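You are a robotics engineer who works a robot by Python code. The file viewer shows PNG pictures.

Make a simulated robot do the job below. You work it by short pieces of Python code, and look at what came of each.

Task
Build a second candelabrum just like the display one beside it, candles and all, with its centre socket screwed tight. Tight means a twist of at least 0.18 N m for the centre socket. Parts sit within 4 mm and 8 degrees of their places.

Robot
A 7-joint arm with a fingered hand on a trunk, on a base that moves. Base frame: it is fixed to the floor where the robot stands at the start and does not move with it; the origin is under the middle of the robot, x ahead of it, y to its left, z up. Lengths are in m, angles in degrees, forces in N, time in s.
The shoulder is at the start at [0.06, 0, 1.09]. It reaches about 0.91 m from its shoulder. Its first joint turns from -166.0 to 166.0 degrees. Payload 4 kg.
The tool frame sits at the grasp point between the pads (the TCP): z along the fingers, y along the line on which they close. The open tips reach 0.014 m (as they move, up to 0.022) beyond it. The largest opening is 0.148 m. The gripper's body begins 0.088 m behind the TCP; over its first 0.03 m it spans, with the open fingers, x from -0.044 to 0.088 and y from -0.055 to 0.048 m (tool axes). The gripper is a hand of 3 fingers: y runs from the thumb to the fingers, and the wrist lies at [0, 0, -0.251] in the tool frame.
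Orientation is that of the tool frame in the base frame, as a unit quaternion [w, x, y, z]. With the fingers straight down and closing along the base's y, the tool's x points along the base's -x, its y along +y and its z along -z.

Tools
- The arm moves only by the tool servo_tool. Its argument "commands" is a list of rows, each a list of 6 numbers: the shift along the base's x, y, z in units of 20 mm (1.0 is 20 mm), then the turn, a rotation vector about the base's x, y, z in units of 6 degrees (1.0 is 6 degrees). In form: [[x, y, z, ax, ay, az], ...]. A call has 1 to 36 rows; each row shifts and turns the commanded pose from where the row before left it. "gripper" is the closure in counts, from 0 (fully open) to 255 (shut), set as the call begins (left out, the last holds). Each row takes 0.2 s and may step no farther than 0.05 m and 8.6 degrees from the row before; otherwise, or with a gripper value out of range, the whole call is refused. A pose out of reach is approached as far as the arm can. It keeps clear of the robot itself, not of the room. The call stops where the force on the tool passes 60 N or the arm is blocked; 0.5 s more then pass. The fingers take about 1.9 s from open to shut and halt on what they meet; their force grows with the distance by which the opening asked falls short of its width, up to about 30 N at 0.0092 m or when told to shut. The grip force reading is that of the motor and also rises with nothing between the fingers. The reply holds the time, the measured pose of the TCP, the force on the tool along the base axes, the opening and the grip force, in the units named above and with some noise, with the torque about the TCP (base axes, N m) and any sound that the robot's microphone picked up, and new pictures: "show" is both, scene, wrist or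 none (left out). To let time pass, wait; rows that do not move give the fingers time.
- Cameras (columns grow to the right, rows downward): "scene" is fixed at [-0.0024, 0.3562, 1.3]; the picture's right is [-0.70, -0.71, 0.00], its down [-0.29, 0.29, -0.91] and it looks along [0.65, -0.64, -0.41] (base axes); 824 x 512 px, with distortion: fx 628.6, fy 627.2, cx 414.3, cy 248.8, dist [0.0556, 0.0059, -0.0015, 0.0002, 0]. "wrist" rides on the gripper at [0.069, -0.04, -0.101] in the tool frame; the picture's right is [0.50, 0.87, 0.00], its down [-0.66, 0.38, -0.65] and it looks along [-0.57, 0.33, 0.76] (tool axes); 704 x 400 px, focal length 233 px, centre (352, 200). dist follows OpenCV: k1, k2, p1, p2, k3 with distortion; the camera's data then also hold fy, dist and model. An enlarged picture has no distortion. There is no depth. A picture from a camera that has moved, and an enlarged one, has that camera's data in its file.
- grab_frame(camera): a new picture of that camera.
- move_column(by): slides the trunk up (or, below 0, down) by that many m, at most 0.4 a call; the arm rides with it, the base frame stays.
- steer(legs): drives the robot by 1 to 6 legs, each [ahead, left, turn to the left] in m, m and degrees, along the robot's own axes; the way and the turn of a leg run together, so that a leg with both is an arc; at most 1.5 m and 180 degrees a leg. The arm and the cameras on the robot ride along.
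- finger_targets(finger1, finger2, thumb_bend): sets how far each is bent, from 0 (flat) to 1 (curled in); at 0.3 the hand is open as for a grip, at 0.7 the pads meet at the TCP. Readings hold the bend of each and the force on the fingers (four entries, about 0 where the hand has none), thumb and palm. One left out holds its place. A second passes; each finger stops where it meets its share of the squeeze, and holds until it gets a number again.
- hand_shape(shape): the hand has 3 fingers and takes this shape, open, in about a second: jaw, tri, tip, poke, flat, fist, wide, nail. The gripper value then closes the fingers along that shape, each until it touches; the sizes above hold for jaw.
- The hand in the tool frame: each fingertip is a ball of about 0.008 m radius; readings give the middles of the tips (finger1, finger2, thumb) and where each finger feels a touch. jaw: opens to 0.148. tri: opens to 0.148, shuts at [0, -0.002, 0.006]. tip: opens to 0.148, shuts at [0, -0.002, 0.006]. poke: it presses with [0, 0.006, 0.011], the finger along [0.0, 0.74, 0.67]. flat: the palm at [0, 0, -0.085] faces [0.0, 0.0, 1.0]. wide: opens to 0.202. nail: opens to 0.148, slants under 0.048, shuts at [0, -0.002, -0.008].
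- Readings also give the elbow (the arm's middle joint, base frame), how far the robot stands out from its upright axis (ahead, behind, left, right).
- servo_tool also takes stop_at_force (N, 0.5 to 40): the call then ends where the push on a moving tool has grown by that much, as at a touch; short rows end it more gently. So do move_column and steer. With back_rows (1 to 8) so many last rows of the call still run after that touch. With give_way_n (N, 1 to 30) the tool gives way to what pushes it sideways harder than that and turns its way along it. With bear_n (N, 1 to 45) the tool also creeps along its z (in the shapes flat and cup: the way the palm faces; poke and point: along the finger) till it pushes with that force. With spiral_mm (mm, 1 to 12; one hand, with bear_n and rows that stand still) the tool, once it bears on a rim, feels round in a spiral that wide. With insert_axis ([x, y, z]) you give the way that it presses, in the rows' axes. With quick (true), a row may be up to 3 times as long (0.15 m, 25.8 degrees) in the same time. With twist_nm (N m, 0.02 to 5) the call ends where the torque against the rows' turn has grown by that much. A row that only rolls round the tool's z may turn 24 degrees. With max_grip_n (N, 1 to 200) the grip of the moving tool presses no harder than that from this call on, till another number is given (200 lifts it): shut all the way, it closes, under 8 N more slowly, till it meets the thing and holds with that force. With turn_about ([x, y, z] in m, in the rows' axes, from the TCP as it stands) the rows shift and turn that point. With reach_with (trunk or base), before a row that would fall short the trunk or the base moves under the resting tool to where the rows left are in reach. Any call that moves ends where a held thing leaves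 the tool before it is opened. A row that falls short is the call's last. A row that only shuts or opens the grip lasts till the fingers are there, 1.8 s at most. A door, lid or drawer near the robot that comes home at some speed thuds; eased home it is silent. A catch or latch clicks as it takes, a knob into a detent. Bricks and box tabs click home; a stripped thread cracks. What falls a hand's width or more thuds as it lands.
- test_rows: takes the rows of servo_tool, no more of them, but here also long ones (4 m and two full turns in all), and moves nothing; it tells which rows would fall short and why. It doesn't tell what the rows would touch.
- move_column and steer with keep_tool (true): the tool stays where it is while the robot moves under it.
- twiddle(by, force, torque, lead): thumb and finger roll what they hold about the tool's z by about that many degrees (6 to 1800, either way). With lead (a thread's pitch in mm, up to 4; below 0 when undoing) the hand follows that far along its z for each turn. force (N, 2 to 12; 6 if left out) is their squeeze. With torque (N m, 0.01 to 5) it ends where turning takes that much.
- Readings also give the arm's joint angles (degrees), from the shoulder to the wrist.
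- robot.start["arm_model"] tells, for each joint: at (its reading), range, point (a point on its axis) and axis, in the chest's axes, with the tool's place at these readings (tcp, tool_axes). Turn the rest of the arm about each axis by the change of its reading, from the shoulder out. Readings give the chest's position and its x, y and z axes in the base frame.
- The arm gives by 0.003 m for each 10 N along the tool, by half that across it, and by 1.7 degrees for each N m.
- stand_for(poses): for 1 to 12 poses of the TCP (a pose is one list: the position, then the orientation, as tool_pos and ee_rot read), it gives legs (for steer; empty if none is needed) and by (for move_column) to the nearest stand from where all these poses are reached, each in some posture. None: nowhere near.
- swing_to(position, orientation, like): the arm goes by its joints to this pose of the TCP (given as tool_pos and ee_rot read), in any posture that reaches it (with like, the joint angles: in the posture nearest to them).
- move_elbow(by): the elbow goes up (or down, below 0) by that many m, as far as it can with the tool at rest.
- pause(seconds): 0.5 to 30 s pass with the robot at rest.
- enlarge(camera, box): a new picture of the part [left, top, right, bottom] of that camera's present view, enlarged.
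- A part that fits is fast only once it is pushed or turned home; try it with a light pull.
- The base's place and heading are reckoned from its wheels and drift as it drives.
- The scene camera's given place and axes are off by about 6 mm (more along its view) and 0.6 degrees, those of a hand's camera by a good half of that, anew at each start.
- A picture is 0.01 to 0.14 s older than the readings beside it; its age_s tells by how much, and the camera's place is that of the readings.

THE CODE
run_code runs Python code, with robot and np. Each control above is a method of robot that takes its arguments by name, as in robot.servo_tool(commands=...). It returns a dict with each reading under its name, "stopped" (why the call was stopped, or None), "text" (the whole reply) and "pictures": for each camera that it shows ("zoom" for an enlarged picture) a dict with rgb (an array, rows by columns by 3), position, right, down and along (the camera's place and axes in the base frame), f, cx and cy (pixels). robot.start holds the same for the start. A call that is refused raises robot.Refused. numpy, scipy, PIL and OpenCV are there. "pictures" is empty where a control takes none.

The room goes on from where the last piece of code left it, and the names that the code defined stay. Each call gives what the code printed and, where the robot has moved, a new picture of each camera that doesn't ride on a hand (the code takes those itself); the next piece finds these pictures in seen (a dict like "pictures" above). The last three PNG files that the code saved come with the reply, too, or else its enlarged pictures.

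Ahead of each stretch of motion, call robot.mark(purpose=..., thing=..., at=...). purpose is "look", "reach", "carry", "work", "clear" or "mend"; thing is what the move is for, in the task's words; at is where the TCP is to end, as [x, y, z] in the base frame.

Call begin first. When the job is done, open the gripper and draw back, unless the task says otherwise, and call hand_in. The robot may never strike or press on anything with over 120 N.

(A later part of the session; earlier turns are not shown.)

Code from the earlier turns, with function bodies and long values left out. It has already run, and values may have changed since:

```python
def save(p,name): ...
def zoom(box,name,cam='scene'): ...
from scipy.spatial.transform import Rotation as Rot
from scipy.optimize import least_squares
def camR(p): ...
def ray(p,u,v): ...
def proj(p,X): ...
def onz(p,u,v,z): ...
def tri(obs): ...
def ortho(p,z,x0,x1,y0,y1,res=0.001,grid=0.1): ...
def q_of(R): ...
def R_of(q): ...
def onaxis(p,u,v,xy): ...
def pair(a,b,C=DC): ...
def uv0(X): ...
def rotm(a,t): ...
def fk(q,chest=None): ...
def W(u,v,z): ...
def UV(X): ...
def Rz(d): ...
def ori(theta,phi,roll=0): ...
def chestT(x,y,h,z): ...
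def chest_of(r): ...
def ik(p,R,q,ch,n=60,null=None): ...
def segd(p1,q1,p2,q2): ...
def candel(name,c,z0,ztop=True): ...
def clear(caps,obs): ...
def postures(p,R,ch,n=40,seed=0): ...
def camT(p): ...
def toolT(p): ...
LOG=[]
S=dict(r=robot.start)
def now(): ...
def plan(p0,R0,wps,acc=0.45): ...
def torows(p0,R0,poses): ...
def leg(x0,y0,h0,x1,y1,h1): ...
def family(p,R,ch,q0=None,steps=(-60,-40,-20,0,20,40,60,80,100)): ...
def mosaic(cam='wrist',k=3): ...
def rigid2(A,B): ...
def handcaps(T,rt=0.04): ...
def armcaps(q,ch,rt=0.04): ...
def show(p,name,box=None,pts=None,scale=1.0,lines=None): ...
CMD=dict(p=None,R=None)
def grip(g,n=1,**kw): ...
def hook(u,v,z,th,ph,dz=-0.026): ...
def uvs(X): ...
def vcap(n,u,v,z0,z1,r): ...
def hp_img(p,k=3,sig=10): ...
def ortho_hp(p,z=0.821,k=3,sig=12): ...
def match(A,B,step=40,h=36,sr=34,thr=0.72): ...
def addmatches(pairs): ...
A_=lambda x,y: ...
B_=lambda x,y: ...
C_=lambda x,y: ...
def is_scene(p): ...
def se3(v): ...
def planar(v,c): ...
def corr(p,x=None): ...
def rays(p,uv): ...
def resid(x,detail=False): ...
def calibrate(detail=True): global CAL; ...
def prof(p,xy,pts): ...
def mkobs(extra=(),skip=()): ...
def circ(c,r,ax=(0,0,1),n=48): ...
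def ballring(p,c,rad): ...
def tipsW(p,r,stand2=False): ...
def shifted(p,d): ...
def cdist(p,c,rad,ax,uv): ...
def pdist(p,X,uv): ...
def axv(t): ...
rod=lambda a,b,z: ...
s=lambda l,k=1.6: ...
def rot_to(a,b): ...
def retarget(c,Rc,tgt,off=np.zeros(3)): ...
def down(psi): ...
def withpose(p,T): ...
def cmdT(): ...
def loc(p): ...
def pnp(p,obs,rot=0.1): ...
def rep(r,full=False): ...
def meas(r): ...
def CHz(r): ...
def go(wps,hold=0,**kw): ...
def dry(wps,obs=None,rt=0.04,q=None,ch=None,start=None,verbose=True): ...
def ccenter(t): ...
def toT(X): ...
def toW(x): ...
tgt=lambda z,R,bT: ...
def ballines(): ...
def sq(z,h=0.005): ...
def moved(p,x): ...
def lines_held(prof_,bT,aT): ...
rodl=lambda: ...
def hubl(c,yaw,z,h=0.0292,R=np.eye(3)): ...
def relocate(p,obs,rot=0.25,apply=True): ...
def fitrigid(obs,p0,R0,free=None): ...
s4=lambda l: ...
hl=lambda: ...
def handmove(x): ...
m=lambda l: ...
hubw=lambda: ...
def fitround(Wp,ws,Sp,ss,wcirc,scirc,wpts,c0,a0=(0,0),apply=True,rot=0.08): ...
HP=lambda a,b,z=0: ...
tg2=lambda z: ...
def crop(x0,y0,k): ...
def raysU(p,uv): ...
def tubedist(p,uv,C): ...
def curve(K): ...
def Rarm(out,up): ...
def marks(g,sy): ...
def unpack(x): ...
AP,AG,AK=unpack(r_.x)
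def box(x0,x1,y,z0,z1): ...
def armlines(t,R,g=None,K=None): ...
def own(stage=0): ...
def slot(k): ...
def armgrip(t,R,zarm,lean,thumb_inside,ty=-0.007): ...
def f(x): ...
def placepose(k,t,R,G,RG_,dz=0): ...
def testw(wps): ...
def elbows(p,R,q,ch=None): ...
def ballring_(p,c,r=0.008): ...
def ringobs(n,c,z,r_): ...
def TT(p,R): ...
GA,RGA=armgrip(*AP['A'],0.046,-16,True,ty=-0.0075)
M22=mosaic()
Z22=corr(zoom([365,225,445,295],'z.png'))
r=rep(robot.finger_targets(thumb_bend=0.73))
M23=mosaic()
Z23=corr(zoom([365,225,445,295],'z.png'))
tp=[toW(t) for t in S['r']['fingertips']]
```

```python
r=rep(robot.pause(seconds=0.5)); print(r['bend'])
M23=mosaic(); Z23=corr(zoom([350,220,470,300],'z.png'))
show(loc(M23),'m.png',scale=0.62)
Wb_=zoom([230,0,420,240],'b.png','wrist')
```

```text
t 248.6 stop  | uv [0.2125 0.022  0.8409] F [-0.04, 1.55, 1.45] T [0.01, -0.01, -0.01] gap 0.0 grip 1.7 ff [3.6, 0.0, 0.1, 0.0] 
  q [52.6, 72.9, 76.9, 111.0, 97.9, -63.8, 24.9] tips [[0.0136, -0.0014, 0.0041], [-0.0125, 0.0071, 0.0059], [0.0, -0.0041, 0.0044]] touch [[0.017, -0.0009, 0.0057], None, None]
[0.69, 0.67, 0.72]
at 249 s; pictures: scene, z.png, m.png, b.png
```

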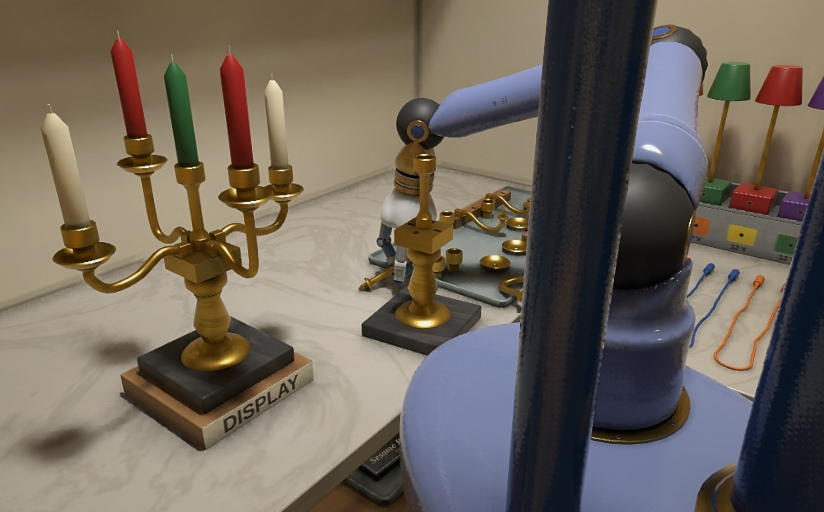

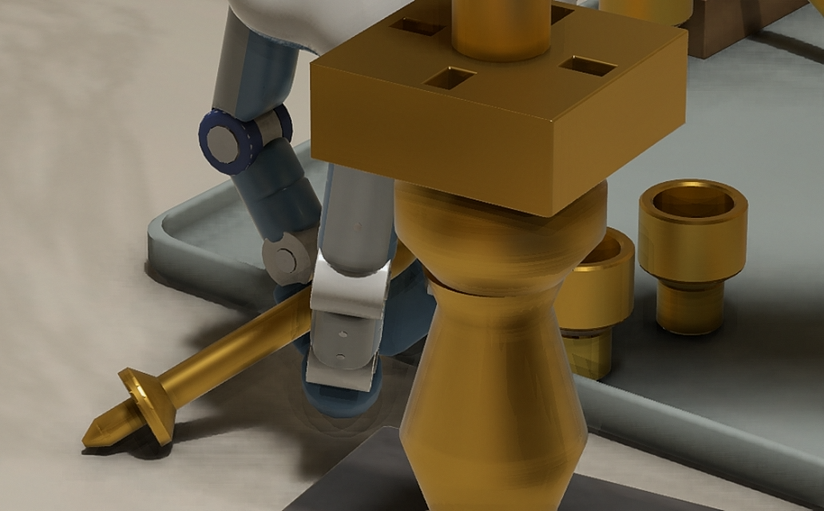

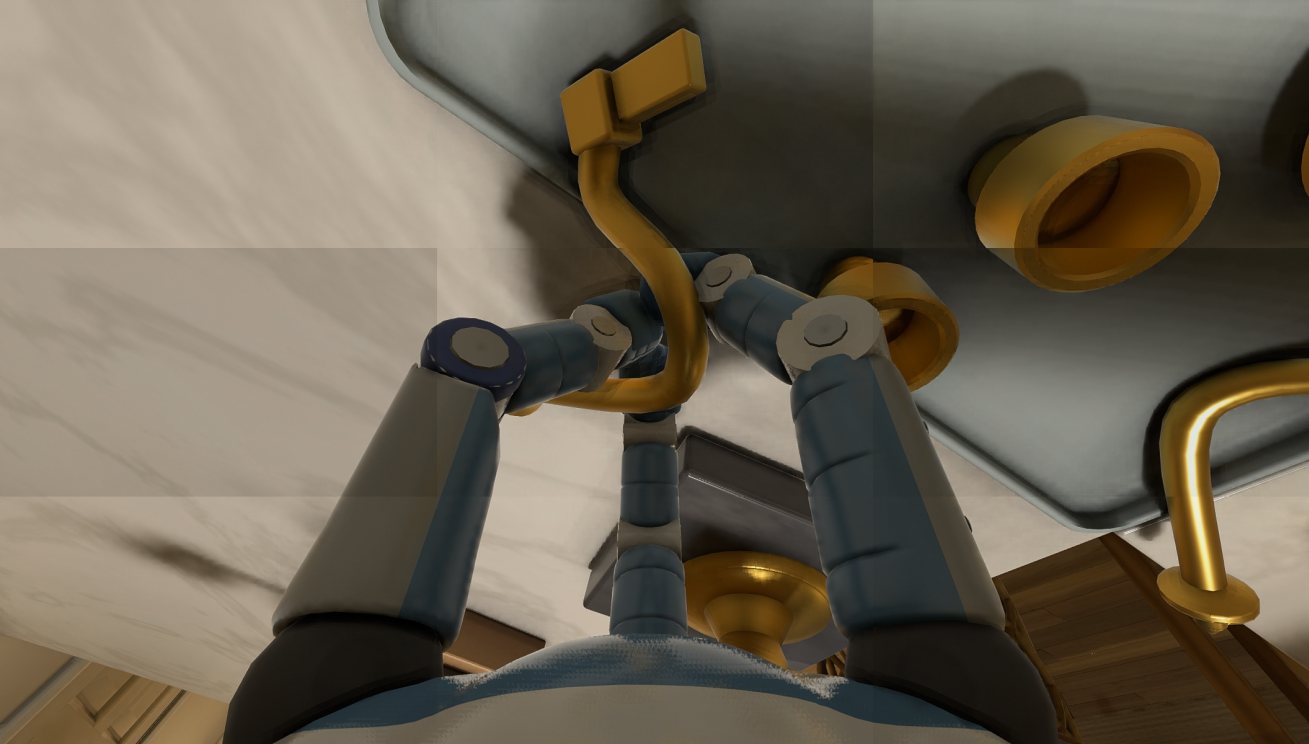

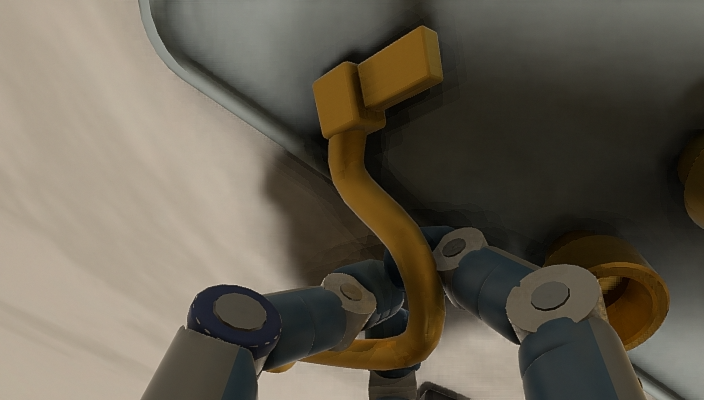

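```python
for r,p,R in LOG:
    if r['grip_force']>2.5:
        t=np.array(r['fingertips'])*1000
        print(r['time_s'],r['shape'],'g',r['grip_force'],'ff',[r['finger forces'][i] for i in (0,1,4)],'Fz',r.get('mean force',r['force'])[2],'tips',t.round(1).tolist(),'touch',None if not r.get('touch') else [None if x is None else (np.array(x)*1000).round(1).tolist() for x in r['touch']])
```

```text
13.0 jaw g 30.0 ff [21.7, 24.8, 27.7] Fz 0.2 tips [[6.9, 5.7, 1.7], [-1.5, 11.4, -2.0], [0.3, -7.5, 3.6]] touch [[5.6, 3.8, -2.1], [-1.0, 7.0, 0.2], [-0.7, -3.5, 2.0]]
19.2 jaw g 30.2 ff [4.7, 3.1, 4.1] Fz 1.17 tips [[3.5, 6.6, 6.0], [-13.6, 8.4, 4.5], [0.0, -15.2, 6.1]] touch [[4.6, 1.8, 8.7], [-13.7, 4.1, 14.1], [-0.3, -8.7, 8.3]]
20.2 jaw g 29.8 ff [34.3, 0.0, 39.8] Fz 0.68 tips [[3.0, 7.3, 4.5], [-7.0, 8.5, 3.0], [-0.6, -7.4, 1.5]] touch [[3.4, 5.0, 8.9], None, [0.2, -6.3, 8.2]]
27.4 jaw g 29.7 ff [0.0, 0.0, 1.6] Fz 0.0 tips [[6.6, 4.2, 5.8], [-4.7, 5.4, 4.8], [-0.3, -3.7, 5.9]] touch [None, None, [-0.8, -7.6, -15.4]]
30.0 jaw g 29.9 ff [0.0, 0.0, 0.0] Fz 0.0 tips [[5.5, 5.3, 4.9], [-4.7, 5.4, 4.8], [-0.3, -2.8, 6.1]] touch None
33.3 jaw g 29.8 ff [0.0, 0.0, 1.4] Fz 0.7 tips [[6.1, 4.2, 4.7], [-2.5, 7.2, 5.4], [-0.3, -2.8, 6.1]] touch [None, None, [-0.7, -8.1, -13.5]]
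45.5 jaw g 13.1 ff [9.5, 10.5, 12.7] Fz 0.23 tips [[19.0, 11.8, 5.2], [-23.4, 13.9, 4.3], [-0.2, -26.0, 6.1]] touch [[15.2, 7.8, 2.6], [-20.0, 10.0, 5.4], [-0.9, -20.5, 7.3]]
50.4 jaw g 12.5 ff [5.0, 10.5, 13.8] Fz -3.5 tips [[19.6, 8.4, 5.3], [-24.3, 11.1, 4.5], [-0.5, -26.2, 5.5]] touch [[15.4, 3.2, 3.2], [-21.3, 8.0, 6.5], [-1.2, -21.3, 6.7]]
52.1 jaw g 12.8 ff [4.9, 10.5, 13.7] Fz -3.16 tips [[19.6, 8.4, 5.3], [-24.3, 11.1, 4.5], [-0.5, -26.2, 5.5]] touch [[15.5, 4.1, 3.6], [-21.8, 8.4, 5.9], [-1.7, -22.1, 6.1]]
53.7 jaw g 13.2 ff [5.0, 10.2, 13.9] Fz -2.8 tips [[19.6, 8.4, 5.3], [-24.3, 11.1, 4.5], [-0.5, -26.2, 5.5]] touch [[14.5, 3.6, 3.0], [-21.3, 8.2, 5.6], [-0.7, -21.9, 6.3]]
55.7 jaw g 12.6 ff [5.2, 10.2, 13.1] Fz -2.4 tips [[19.6, 8.4, 5.3], [-24.3, 11.1, 4.5], [-0.5, -26.2, 5.5]] touch [[15.1, 3.8, 3.6], [-21.5, 7.7, 5.8], [-0.4, -21.7, 6.6]]
57.3 jaw g 13.2 ff [5.2, 11.0, 14.0] Fz -1.1 tips [[19.6, 8.4, 5.3], [-24.3, 11.1, 4.5], [-0.5, -26.2, 5.5]] touch [[14.8, 3.8, 3.8], [-19.3, 8.6, 5.7], [-1.5, -22.4, 6.4]]
64.6 jaw g 11.2 ff [8.5, 9.1, 9.5] Fz 0.21 tips [[24.3, 14.0, 5.6], [-26.2, 14.7, 5.0], [0.2, -24.1, 5.7]] touch [[19.6, 13.3, 6.1], [-21.1, 13.9, 4.6], [0.3, -17.5, 6.3]]
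67.5 jaw g 11.9 ff [9.8, 9.8, 7.6] Fz 0.48 tips [[24.1, 14.8, 5.5], [-26.2, 14.7, 5.0], [0.5, -23.1, 5.2]] touch [[18.8, 12.7, 4.5], [-20.4, 13.1, 5.2], [0.4, -17.5, 5.8]]
68.9 jaw g 11.1 ff [10.6, 10.6, 7.4] Fz -2.05 tips [[25.6, 14.0, 5.1], [-26.2, 14.7, 5.0], [0.3, -22.9, 5.4]] touch [[20.1, 12.8, 4.9], [-20.3, 13.2, 4.3], [-0.2, -18.4, 6.2]]
70.4 jaw g 10.8 ff [11.3, 11.1, 7.0] Fz -2.0 tips [[24.3, 14.3, 5.1], [-26.2, 14.7, 5.0], [0.6, -22.9, 5.8]] touch [[19.7, 13.6, 4.8], [-20.7, 14.1, 4.9], [-0.1, -17.0, 3.1]]
73.0 jaw g 11.2 ff [11.7, 10.9, 5.9] Fz 0.8 tips [[23.9, 13.9, 4.6], [-25.6, 15.6, 5.0], [0.4, -24.1, 6.1]] touch [[19.7, 12.8, 4.9], [-20.0, 13.4, 5.5], [-0.4, -19.0, 2.5]]
82.6 jaw g 19.8 ff [19.7, 19.2, 9.9] Fz -0.01 tips [[33.7, 17.0, 5.5], [-32.9, 16.7, 4.9], [0.7, -29.3, 4.4]] touch [[29.7, 17.4, 5.3], [-28.9, 17.2, 5.0], [-0.8, -24.5, 4.3]]
89.2 fingers g 16.8 ff [7.7, 8.1, 19.0] Fz 2.8 tips [[26.1, 16.2, 5.9], [-27.3, 16.2, 6.0], [0.1, -53.9, 12.0]] touch [[25.7, 9.8, 6.2], [-27.2, 9.5, 6.2], [0.4, -50.0, 9.3]]
90.0 fingers g 18.0 ff [7.9, 8.3, 19.5] Fz 5.48 tips [[26.1, 16.2, 5.9], [-27.1, 15.6, 5.2], [0.1, -53.9, 12.0]] touch [[25.3, 9.9, 6.3], [-27.1, 9.7, 5.8], [0.0, -49.5, 9.4]]
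91.4 fingers g 15.8 ff [7.8, 8.0, 15.9] Fz -3.91 tips [[25.8, 14.0, 5.9], [-27.4, 15.2, 4.8], [0.1, -53.9, 12.0]] touch [[26.0, 10.0, 6.1], [-26.9, 10.3, 6.8], [0.7, -48.5, 5.2]]
94.7 fingers g 15.8 ff [7.8, 8.2, 16.0] Fz -3.82 tips [[25.8, 14.0, 5.9], [-27.4, 15.2, 4.8], [0.1, -53.9, 12.0]] touch [[25.3, 10.0, 6.2], [-26.4, 10.1, 6.4], [-0.3, -49.3, 5.1]]
97.6 fingers g 16.5 ff [7.9, 8.3, 16.2] Fz -3.7 tips [[26.0, 15.1, 5.0], [-27.3, 15.9, 5.0], [0.1, -53.9, 12.0]] touch [[25.1, 9.3, 6.0], [-26.6, 10.9, 5.7], [-0.2, -48.5, 5.4]]
99.3 fingers g 16.1 ff [8.2, 8.4, 16.4] Fz 0.5 tips [[26.0, 15.1, 5.0], [-27.5, 15.0, 4.4], [0.1, -53.9, 12.0]] touch [[25.8, 10.6, 6.6], [-27.6, 9.1, 6.1], [-0.1, -48.8, 3.8]]
106.6 tip g 9.6 ff [9.6, 9.0, 9.3] Fz 0.14 tips [[16.6, 10.0, 6.4], [-19.2, 11.4, 5.9], [-0.3, -18.3, 5.9]] touch [[12.0, 8.4, 5.7], [-14.5, 8.8, 5.8], [0.1, -11.9, 6.1]]
110.2 tip g 9.1 ff [9.6, 8.7, 8.7] Fz -1.24 tips [[16.6, 10.0, 6.4], [-19.2, 11.4, 5.9], [-0.3, -18.3, 5.9]] touch [[12.1, 8.2, 6.8], [-14.1, 9.4, 6.2], [0.3, -11.3, 6.4]]
112.9 tip g 9.7 ff [8.7, 9.0, 9.1] Fz -3.5 tips [[16.6, 10.0, 6.4], [-18.4, 10.1, 5.5], [0.4, -18.6, 5.7]] touch [[12.7, 6.4, 6.0], [-14.1, 9.0, 5.3], [0.2, -12.8, 5.4]]
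230.4 tip g 19.9 ff [15.0, 14.7, 14.2] Fz -0.07 tips [[18.0, 9.5, 5.1], [-16.8, 10.5, 5.3], [0.6, -17.7, 5.2]] touch [[12.5, 7.2, 4.9], [-13.2, 7.0, 5.8], [0.0, -13.3, 5.2]]
234.2 tip g 27.5 ff [29.7, 26.1, 22.0] Fz 0.2 tips [[18.0, 9.5, 5.1], [-18.3, 4.2, 4.0], [-0.3, -16.5, 3.9]] touch [[13.9, 8.0, 4.5], [-13.9, 2.9, 4.0], [-0.1, -11.9, 4.2]]
235.4 tip g 27.9 ff [30.7, 27.7, 19.8] Fz 0.11 tips [[18.0, 9.5, 5.1], [-18.5, 5.6, 4.8], [-0.3, -16.5, 3.9]] touch [[14.1, 8.2, 4.4], [-13.7, 4.1, 3.9], [-0.4, -10.7, 3.8]]
at 249 s; pictures: none, as the robot has not moved
```

```python
Wp_=zoom([290,5,390,95],'b.png','wrist')
show(Wp_,'b.png',scale=1.6)
show(loc(M23),'m.png',box=[780,200,1280,720],scale=2)
print(Wp_['rgb'].shape)
```

```text
(400, 704, 3)
at 249 s; pictures: b.png, m.png
```

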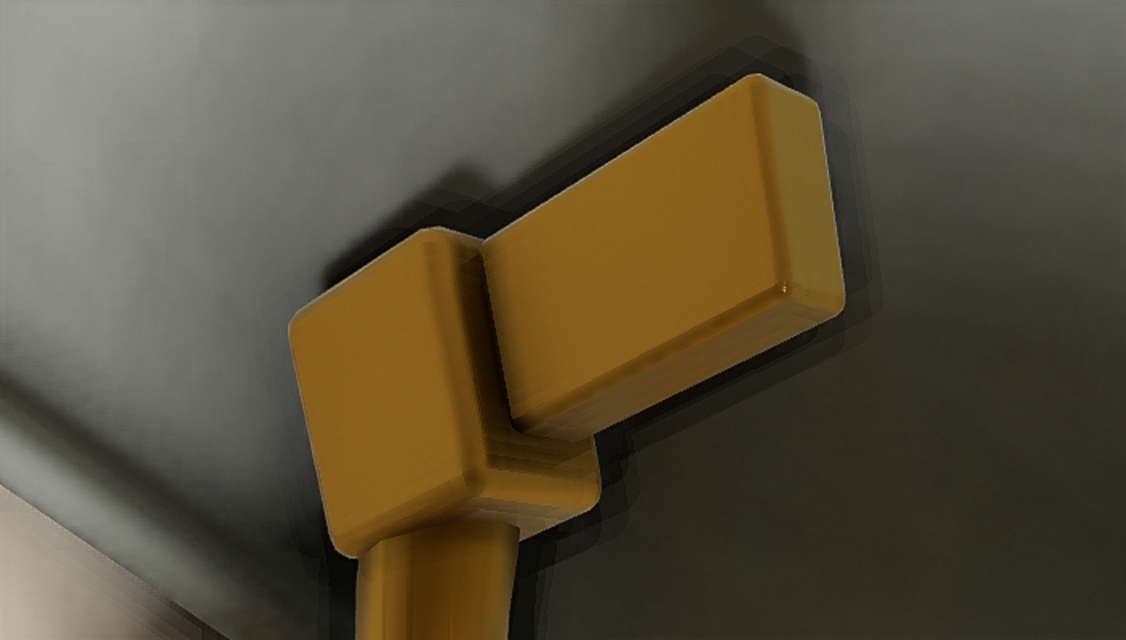

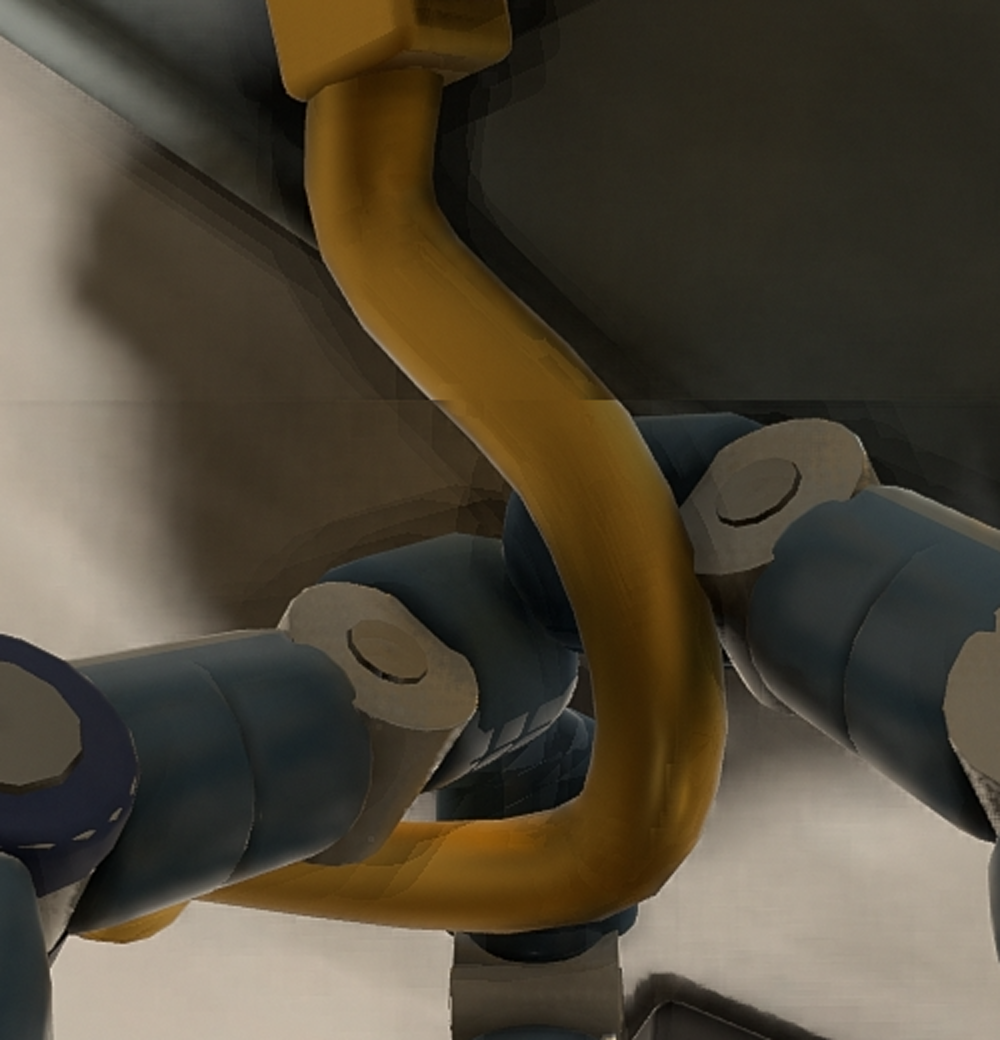

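```python
def fitarm(t0,R0,pts,tubes,free=None,K=None,hand=None,verbose=True,wh=0.15):
    "pts: (pic,f(g)->model point,pixel); tubes: (pic,[pixels]); pictures flagged 'w' ride on the hand, whose error is solved too"
    g0=AG.copy(); free=free or []
    def un(x):
        g=g0.copy(); g[free]=g0[free]+x[12:]; return x[:3],Rot.from_rotvec(x[3:6]).as_matrix()@R0,g
    def f(x):
        t,R,g=un(x); o=[]; cv=lambda p:p if is_scene(p) else withpose(p,handmove(x[6:12]))
        for p,m,uv in pts: o.append(pdist(cv(p),t+R@np.array(m(g) if callable(m) else m),np.array(uv,float)))
        C=curve(AK if K is None else K)@R.T+t
        for p,l in tubes: o.append(tubedist(cv(p),np.array(l,float),C)*0.5)
        o+=[x[6:9]*wh,x[9:12]*0.06,x[12:]*0.1]
        return np.concatenate(o)*1000
    r=least_squares(f,np.r_[t0,np.zeros(9+len(free))],x_scale=0.001); t,R,g=un(r.x)
    if verbose: print('arm',UV(t).round(4),'axes(uv)\n',(Rz(-8.45)@R).round(3),'\n hand err',(r.x[6:9]*1000).round(1),np.degrees(r.x[9:12]).round(2),'g',(g*1000).round(1),'\n res',r.fun[:-6-len(free)].round(1))
    return t,R,g,r.x[6:12]
s=1.6
P_=[(lambda g:(-g[0],g[1],g[2]),(286,321)),(lambda g:(-g[0],g[1],0),(432,221)),(lambda g:(g[0],g[1],0),(476,485)),(lambda g:(g[0],g[1],g[2]),(338,562)),(lambda g:(g[0],-g[1],0),(603,503)),
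    (lambda g:(-g[3],g[4],0),(482,241)),(lambda g:(g[3],g[4],0),(516,430)),(lambda g:(-g[3],g[4],-g[5]),(756,70)),(lambda g:(g[3],g[4],-g[5]),(786,290)),(lambda g:(g[3],-g[4],-g[5]),(847,311)),(lambda g:(-g[3],-g[4],-g[5]),(820,101))]
pts=[(Wp_,m,np.array(uv)/s) for m,uv in P_]+[(Z23,(0.071,0,0.0864),(83,446)),(Z23,(0.071,0,0.0699),(139,409))]
tub=[(M23,np.array([(372,130),(370,190),(400,265),(460,345),(540,430),(610,520),(650,620),(660,720),(648,810),(600,860),(500,875),(400,868)])/2+[780,200]),(Z23,[(220,361),(290,315)])]
up_=np.array([0.35,0.85,-0.4]); up_/=np.linalg.norm(up_); out_=np.array([-0.5,0.5,0.65]); out_-=up_*(up_@out_); out_/=np.linalg.norm(out_)
R0_=Rz(8.45)@np.c_[out_,np.cross(up_,out_),up_]
tA,RA,gA,eA=fitarm(W(0.25,-0.02,0.835),R0_,pts,tub,free=[0,1,2,3,4,5])
for n,m in dict(tip=(0.071,0,0.0864),collar=(0.071,0,0.0699),bend=(0.06,0,-0.008),pegend=(0,0,-0.02),com=(0.045,0,0.018)).items(): print(n,UV(tA+RA@m).round(4),toT(tA+RA@m).round(4))
show(withpose(M23,handmove(eA)),'m.png',box=[600,0,1400,750],scale=1.3,lines=armlines(tA,RA,gA))
show(Z23,'z.png',lines=armlines(tA,RA,gA))
```

```text
arm [ 0.2418 -0.0373  0.9027] axes(uv)
 [[-0.771  0.567  0.29 ]
 [ 0.633  0.626  0.455]
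 [ 0.077  0.535 -0.842]] 
 hand err [-0. -0.  0.] [-0. -0. -0.] g [ 3.2  1.4 14.9  1.6  0.3 15.4 71.  86.4  4.8 69.9 11.1] 
 res [-0.1  0.5 -0.7 -0.2  0.5  0.6  0.7 -0.1 -0.1 -0.7 -0.3  0.8 -0.  -0.1 -0.1 -0.2  0.2  0.  -0.3 -0.5 -0.6 -0.9 -1.9 -6.   1.3  1.9  0.6  0.9  0.7  0.   0.9
  1.4  1.   0.1  1.   2.3  2.2  4.1  2.5  3.5]
tip [0.2122 0.047  0.8354] [-0.026   0.0002  0.0079]
collar [0.2074 0.0395 0.8493] [-0.0185  0.003  -0.0065]
bend [ 0.1932 -0.003   0.914 ] [ 0.0239  0.0085 -0.0725]
pegend [ 0.236  -0.0464  0.9195] [ 0.0689 -0.033  -0.0712]
com [ 0.2123 -0.0006  0.891 ] [ 0.0221 -0.0069 -0.0468]
at 249 s; pictures: m.png, z.png
```

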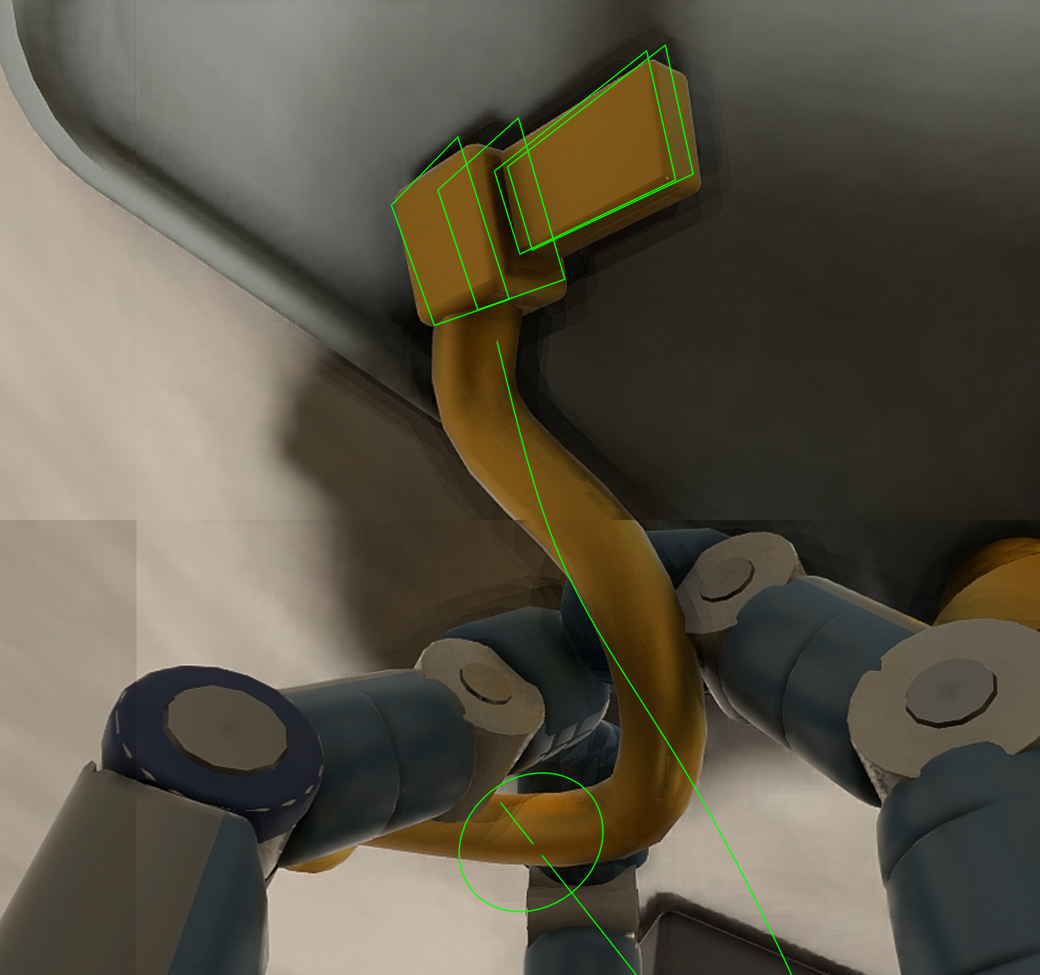

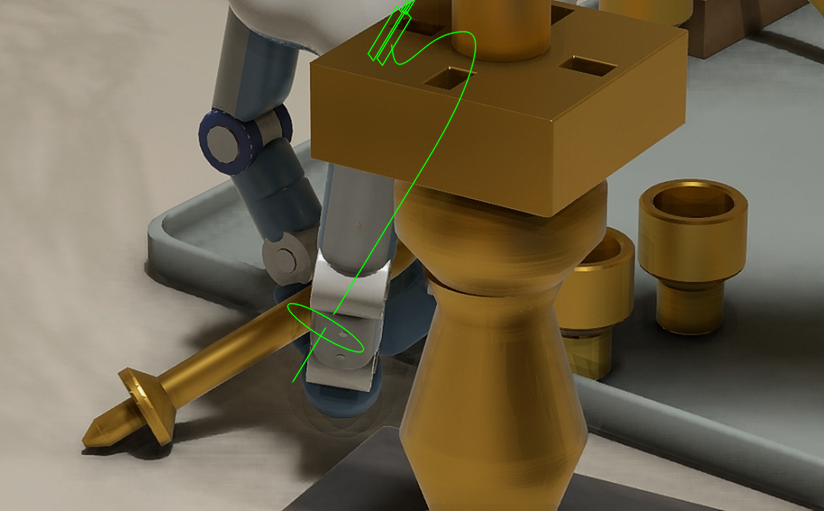

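```python
isS=lambda p:np.linalg.norm(np.array(p['position'])-[-0.0024,0.3562,1.3])<0.03
def fitarm(t0,R0,pts,tubes,free=None,K=None,verbose=True,wh=0.15,g0=None,extra=None):
    "pts: (pic,model point or f(g),pixel); tubes: (pic,[pixels]); the hand's error is solved too"
    g0=AG.copy() if g0 is None else g0; free=free or []
    def un(x):
        g=g0.copy(); g[free]=g0[free]+x[12:]; return x[:3],Rot.from_rotvec(x[3:6]).as_matrix()@R0,g
    def f(x):
        t,R,g=un(x); o=[]; T=handmove(x[6:12]); cv=lambda p:p if isS(p) else withpose(p,T)
        for p,m,uv in pts: o.append(pdist(cv(p),t+R@np.array(m(g) if callable(m) else m),np.array(uv,float)))
        C=curve(AK if K is None else K)@R.T+t
        for p,l in tubes: o.append(tubedist(cv(p),np.array(l,float),C)*0.5)
        if extra: o.append(np.atleast_1d(extra(t,R,T,cv)))
        o+=[x[6:9]*wh,x[9:12]*0.06,x[12:]*0.1]
        return np.concatenate(o)*1000
    r=least_squares(f,np.r_[t0,np.zeros(9+len(free))],x_scale=0.001); t,R,g=un(r.x)
    if verbose: print('arm',UV(t).round(4),'axes(uv)\n',(Rz(-8.45)@R).round(3),'\n hand err',(r.x[6:9]*1000).round(1),np.degrees(r.x[9:12]).round(2),'g',(g*1000).round(1),'\n res',r.fun[:-6-len(free)].round(1))
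    return t,R,g,r.x[6:12]
tA,RA,gA,eA=fitarm(W(0.25,-0.02,0.835),R0_,pts,tub,free=[0,1,2,3,4,5])
for n,m in dict(tip=(0.071,0,0.0864),collar=(0.071,0,0.0699),bend=(0.06,0,-0.008),pegend=(0,0,-0.02),com=(0.045,0,0.018)).items(): print(n,UV(tA+RA@m).round(4),toT(tA+RA@m).round(4))
show(withpose(M23,handmove(eA)),'m.png',box=[600,0,1400,750],scale=1.3,lines=armlines(tA,RA,gA))
show(Z23,'z.png',lines=armlines(tA,RA,gA))
```

```text
arm [ 0.2518 -0.0226  0.8354] axes(uv)
 [[-0.651  0.594  0.473]
 [ 0.651  0.116  0.751]
 [ 0.391  0.796 -0.462]] 
 hand err [ 2.   3.5 -0.9] [ 0.17 -0.15 -0.14] g [ 7.   4.9 14.4  4.9  2.4 21.1 71.  86.4  4.8 69.9 11.1] 
 res [ 0.1 -0.4  0.3 -0.7  0.2 -0.4 -0.5 -0.4 -0.4 -0.2 -0.3  1.1 -0.7  0.9  0.3  0.1  0.1  0.2 -0.1  0.2  0.   0.   0.3  0.   0.   0.3  0.2  0.4  0.3  0.7  0.7
  0.1  0.2  0.4  0.4  0.4  0.4  0.6  0.4  0.4]
tip [0.2464 0.0885 0.8232] [-0.0663 -0.0332  0.0252]
collar [0.2386 0.0761 0.8309] [-0.0541 -0.0263  0.0165]
bend [0.2089 0.0104 0.8625] [ 0.0106  0.0005 -0.0193]
pegend [ 0.2423 -0.0376  0.8446] [ 0.0597 -0.0279  0.0038]
com [0.231  0.0202 0.8447] [ 0.0015 -0.0188  0.0018]
at 249 s; pictures: m.png, z.png
```

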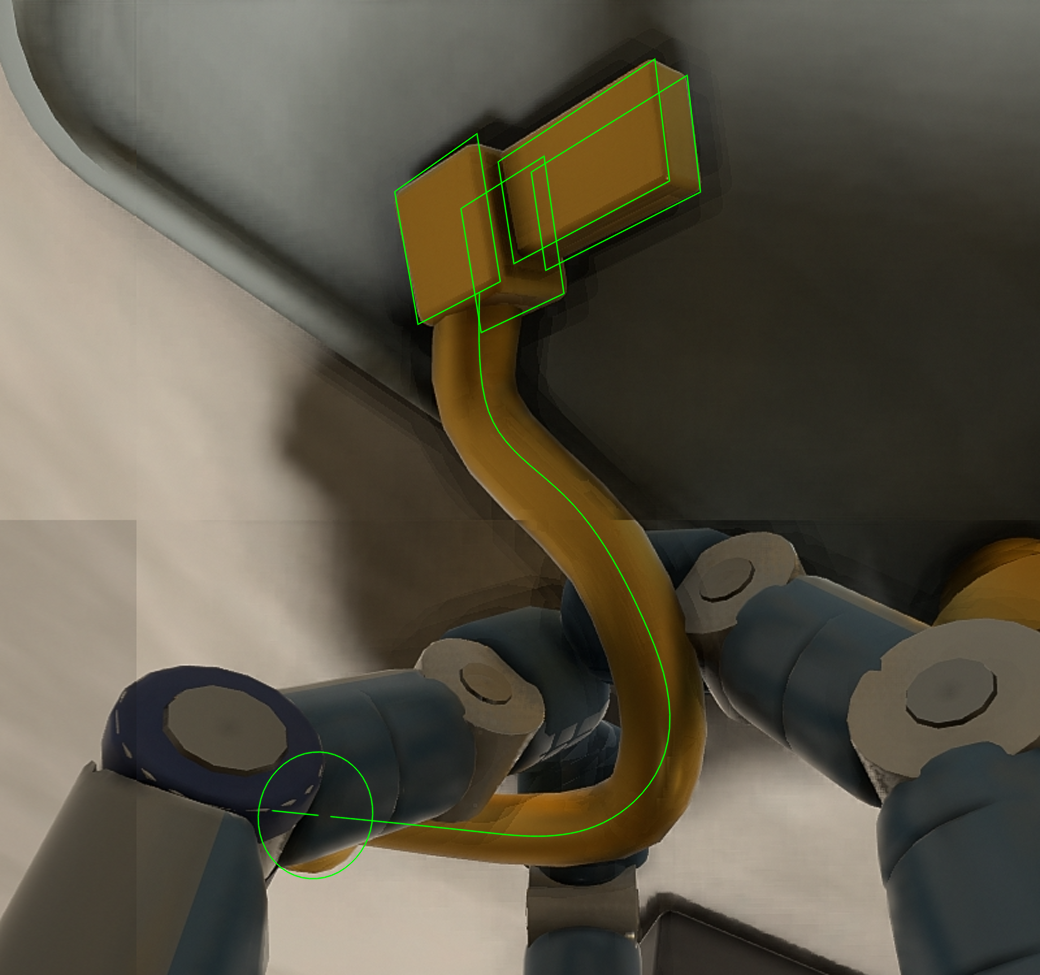

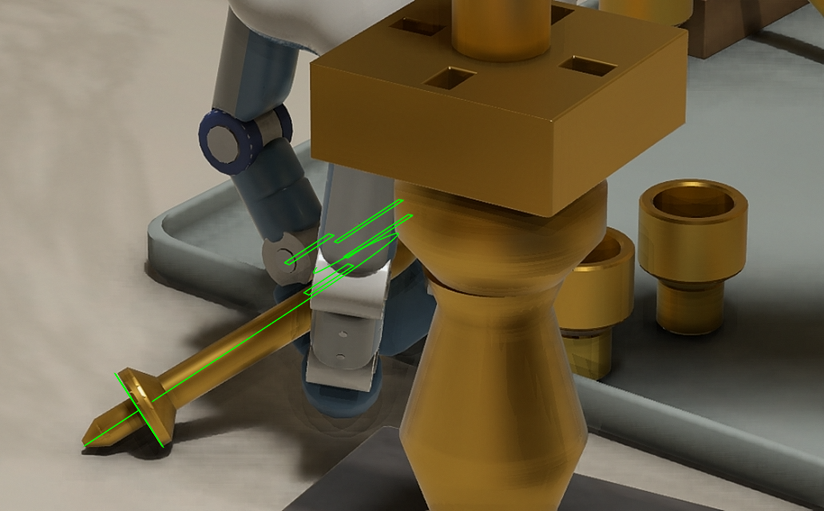

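```python
AG[[0,1,2,3,4,5]]=[0.007,0.005,0.014,0.005,0.0026,0.021]
D_=lambda du,dv,dz:W(du,dv,dz)-W(0,0,0)
p0=CMD['p'].copy(); R=CMD['R']
w=[(p0+D_(0.002,0.001,0.013),R,0.025,0.004),(p0+D_(0.014,-0.046,0.013),R,0.025,0.003),(p0+D_(0.012,-0.047,0.011),R,0.02)]
dry(w,rt=0.012)
robot.mark(purpose='mend',thing='first high arm',at=[float(x) for x in w[-1][0]])
r=go(w,stop_at_force=6)
M24=mosaic(); Z24=corr(zoom([350,220,470,300],'z.png'))
show(loc(M24),'m.png',scale=0.62)
```

```text
rows 14 ikerr 0.0000 clear 0.0059 ('f1', 'sA') q_end [ 53.  74.  78. 103. 101. -66.  16.] elbow [-0.126 -0.084  1.178] margin [111.  44.  69.  36.  63.  48. 147.] maxstep 1.0
 test: every row is in reach
t 251.9 stop  | uv [ 0.223  -0.0228  0.8517] F [-0.1, -0.8, -0.5] T [0.04, 0.01, 0.01] gap 0.0082 grip 0.4 ff [0.4, 0.2, 0.5, 0.1] 
  q [53.5, 74.3, 77.8, 102.9, 100.5, -66.3, 15.8] tips [[0.0186, -0.0107, 0.0028], [-0.0117, 0.0081, 0.0069], [0.0002, 0.0008, -0.0013]] touch [[0.0185, -0.0181, -0.0009], None, [-0.002, -0.0043, -0.0159]]
  cmd-meas mm [ 0.9 -2.   3.1] deg [ 0.52 -0.06  0.17]
at 252 s; pictures: scene, z.png, m.png
```

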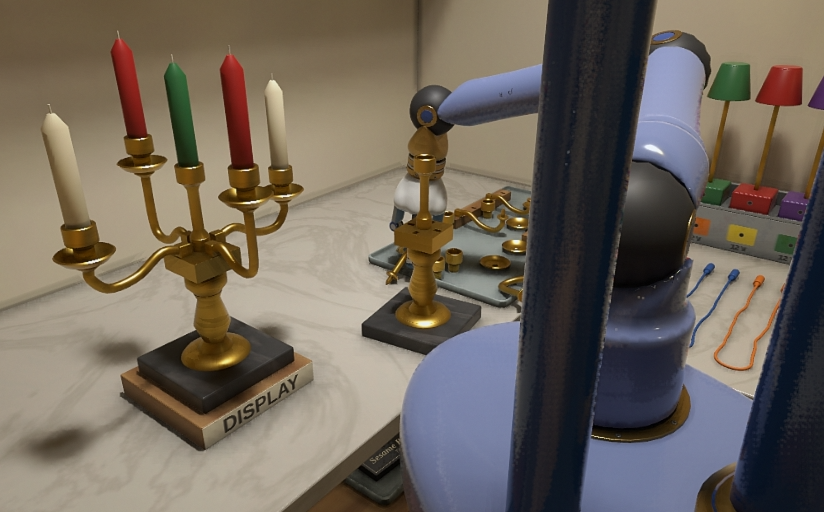

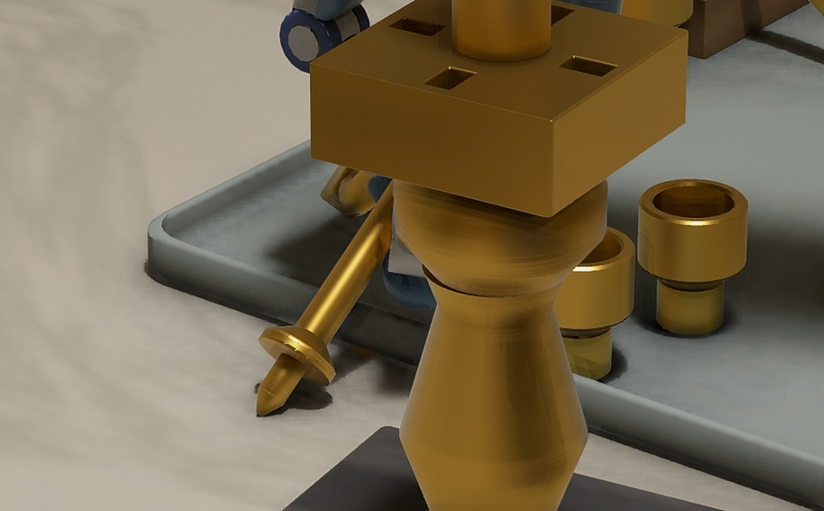

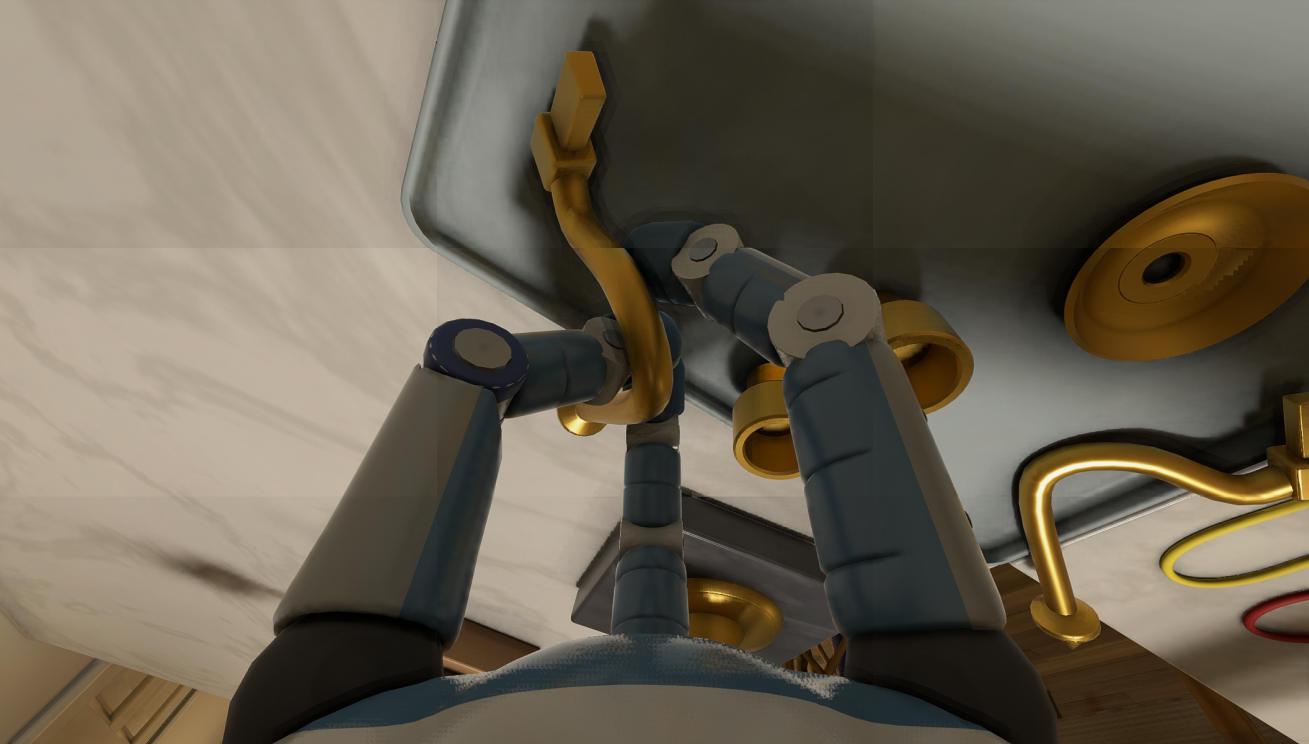

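```python
print(S['r']['bend'])
s=0.62
pts=[(Z24,(0.071,0,0.0864),(260,415)),(Z24,(0.071,0,0.0699),(296,356)),(M24,(0,0,-0.021),np.array((592,74))/s),(M24,(0.007,0.005,0),np.array((561,166))/s),(M24,(0.007,-0.005,0),np.array((596,163))/s),(M24,(0.007,0.005,0.014),np.array((544,190))/s)]
tub=[(M24,np.array([(572,205),(590,243),(625,285),(648,340),(652,390),(620,408)])/s),(Z24,[(325,310),(370,235)])]
def ex(t,R,T,cv): return [(t+R@[0.071,0,0.0864])[2]-0.821,(t+R@[-0.007,0.004,0.014])[2]-0.8237]
tA,RA,gA,eA=fitarm(tA+D_(0.0,-0.04,0),RA,pts,tub,extra=ex)
KP=dict(tip=(0.071,0,0.0864),collar=(0.071,0,0.0699),s30=(0.071,0,0.03),bend=(0.06,0,-0.008),pegend=(0,0,-0.02),foot=(-0.007,0,0.014),com=(0.045,0,0.018))
for n,m in KP.items(): print(n,UV(tA+RA@m).round(4),toT(tA+RA@m).round(4))
a_=tA+RA@KP['foot']; b_=tA+RA@KP['tip']; ax=(b_-a_)/np.linalg.norm(b_-a_)
for ang in (-30,-50,-60,-70):
    Q=rotm(ax,np.radians(ang)); print(ang,[(n,UV(a_+Q@(tA+RA@KP[n]-a_)).round(3).tolist()) for n in ('s30','bend','com')])
show(withpose(M24,handmove(eA)),'m.png',box=[600,0,1400,750],scale=1.3,lines=armlines(tA,RA,gA))
show(Z24,'z.png',lines=armlines(tA,RA,gA))
```

```text
[0.69, 0.66, 0.73]
arm [ 0.2722 -0.0583  0.8339] axes(uv)
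 [[-0.704  0.708  0.05 ]
 [ 0.453  0.395  0.799]
 [ 0.547  0.585 -0.599]] 
 hand err [ 2.4 -0.2 -6. ] [-0.1   0.45  0.2 ] g [ 7.   5.  14.   5.   2.6 21.  71.  86.4  4.8 69.9 11.1] 
 res [ 0.  -1.1 -0.4  0.9 -0.2  0.1 -0.8 -0.5 -0.2 -0.2  1.1  0.7  0.3  0.6  0.1  0.1  0.9  0.3  0.3  0.8 -0.1  0.3]
tip [0.2265 0.0429 0.8209] [-0.069   0.0002  0.0334]
collar [0.2257 0.0298 0.8308] [-0.0558  0.      0.0235]
s30 [ 0.2237 -0.0021  0.8547] [-0.0238 -0.0006 -0.0003]
bend [ 0.2295 -0.0375  0.8715] [ 0.0119 -0.0076 -0.0159]
pegend [ 0.2712 -0.0743  0.8459] [ 0.0499 -0.0434  0.016 ]
foot [ 0.2778 -0.0503  0.8217] [ 0.026  -0.0471  0.0409]
com [ 0.2414 -0.0235  0.8477] [-0.0019 -0.0162  0.0094]
-30 [('s30', [0.212, -0.009, 0.838]), ('bend', [0.212, -0.047, 0.847]), ('com', [0.232, -0.029, 0.835])]
-50 [('s30', [0.209, -0.011, 0.824]), ('bend', [0.207, -0.05, 0.826]), ('com', [0.23, -0.03, 0.824])]
-60 [('s30', [0.209, -0.011, 0.817]), ('bend', [0.208, -0.05, 0.815]), ('com', [0.23, -0.03, 0.818])]
-70 [('s30', [0.21, -0.01, 0.81]), ('bend', [0.209, -0.049, 0.805]), ('com', [0.231, -0.03, 0.813])]
at 252 s; pictures: m.png, z.png
```

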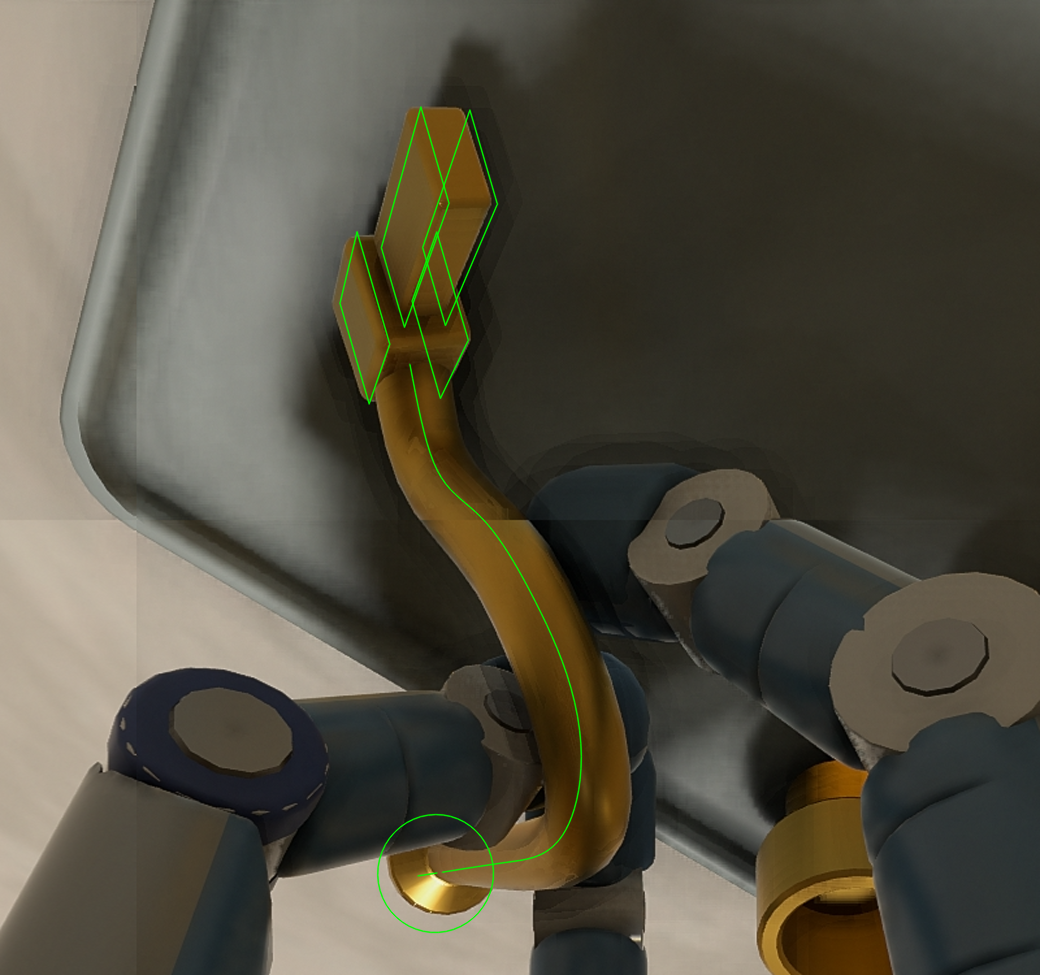

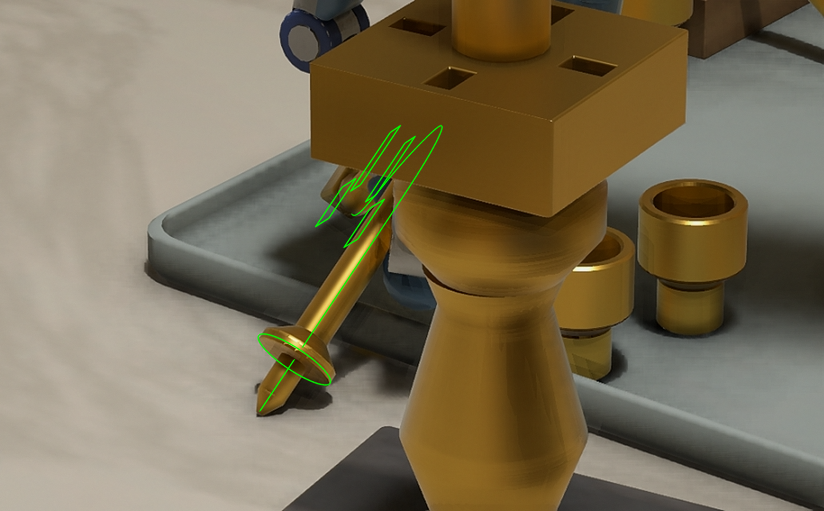

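```python
p0=CMD['p'].copy(); R=CMD['R']
robot.mark(purpose='mend',thing='first high arm',at=[float(x) for x in p0+D_(0,0.009,0)])
r=go([(p0+D_(0.0,0.009,0),R,0.025)],stop_at_force=6)
grip(175,n=2)
M25=mosaic(); Z25=corr(zoom([350,220,470,300],'z.png'))
show(loc(M25),'m.png',scale=0.62)
```

```text
t 252.7 stop stopped in row 2: the held thing left the tool; the commanded pose is now the measured one | uv [ 0.2232 -0.0226  0.8512] F [-0.3, -0.1, -0.3] T [0.0, 0.06, 0.0] gap 0.0059 grip 1.3 ff [0.5, 0.6, 1.2, 0.0] 
  q [53.4, 74.2, 77.7, 102.9, 100.5, -66.1, 15.8] tips [[0.0186, -0.0107, 0.0028], [-0.0119, 0.0075, 0.0061], [-0.0002, -0.003, 0.0024]] touch [[0.0178, -0.0167, -0.0011], [-0.0171, 0.0039, -0.0016], [-0.0025, -0.0044, -0.0097]]
  stopped at [ 0.224  -0.0254  0.8545] short of the end by mm [-1.2  8.4  0. ]
t 254.3 stop  | uv [ 0.2234 -0.0224  0.8517] F [-0.15, 0.13, -0.12] T [0.0, -0.02, 0.0] gap 0.046 grip 0.0 ff [0.1, 0.0, 0.1, 0.0] 
  q [53.4, 74.2, 77.7, 102.8, 100.6, -66.1, 15.8] tips [[0.0263, 0.0146, 0.0064], [-0.0272, 0.0164, 0.0053], [-0.0007, -0.0311, 0.0055]] touch None
at 254 s; pictures: scene, z.png, m.png
```

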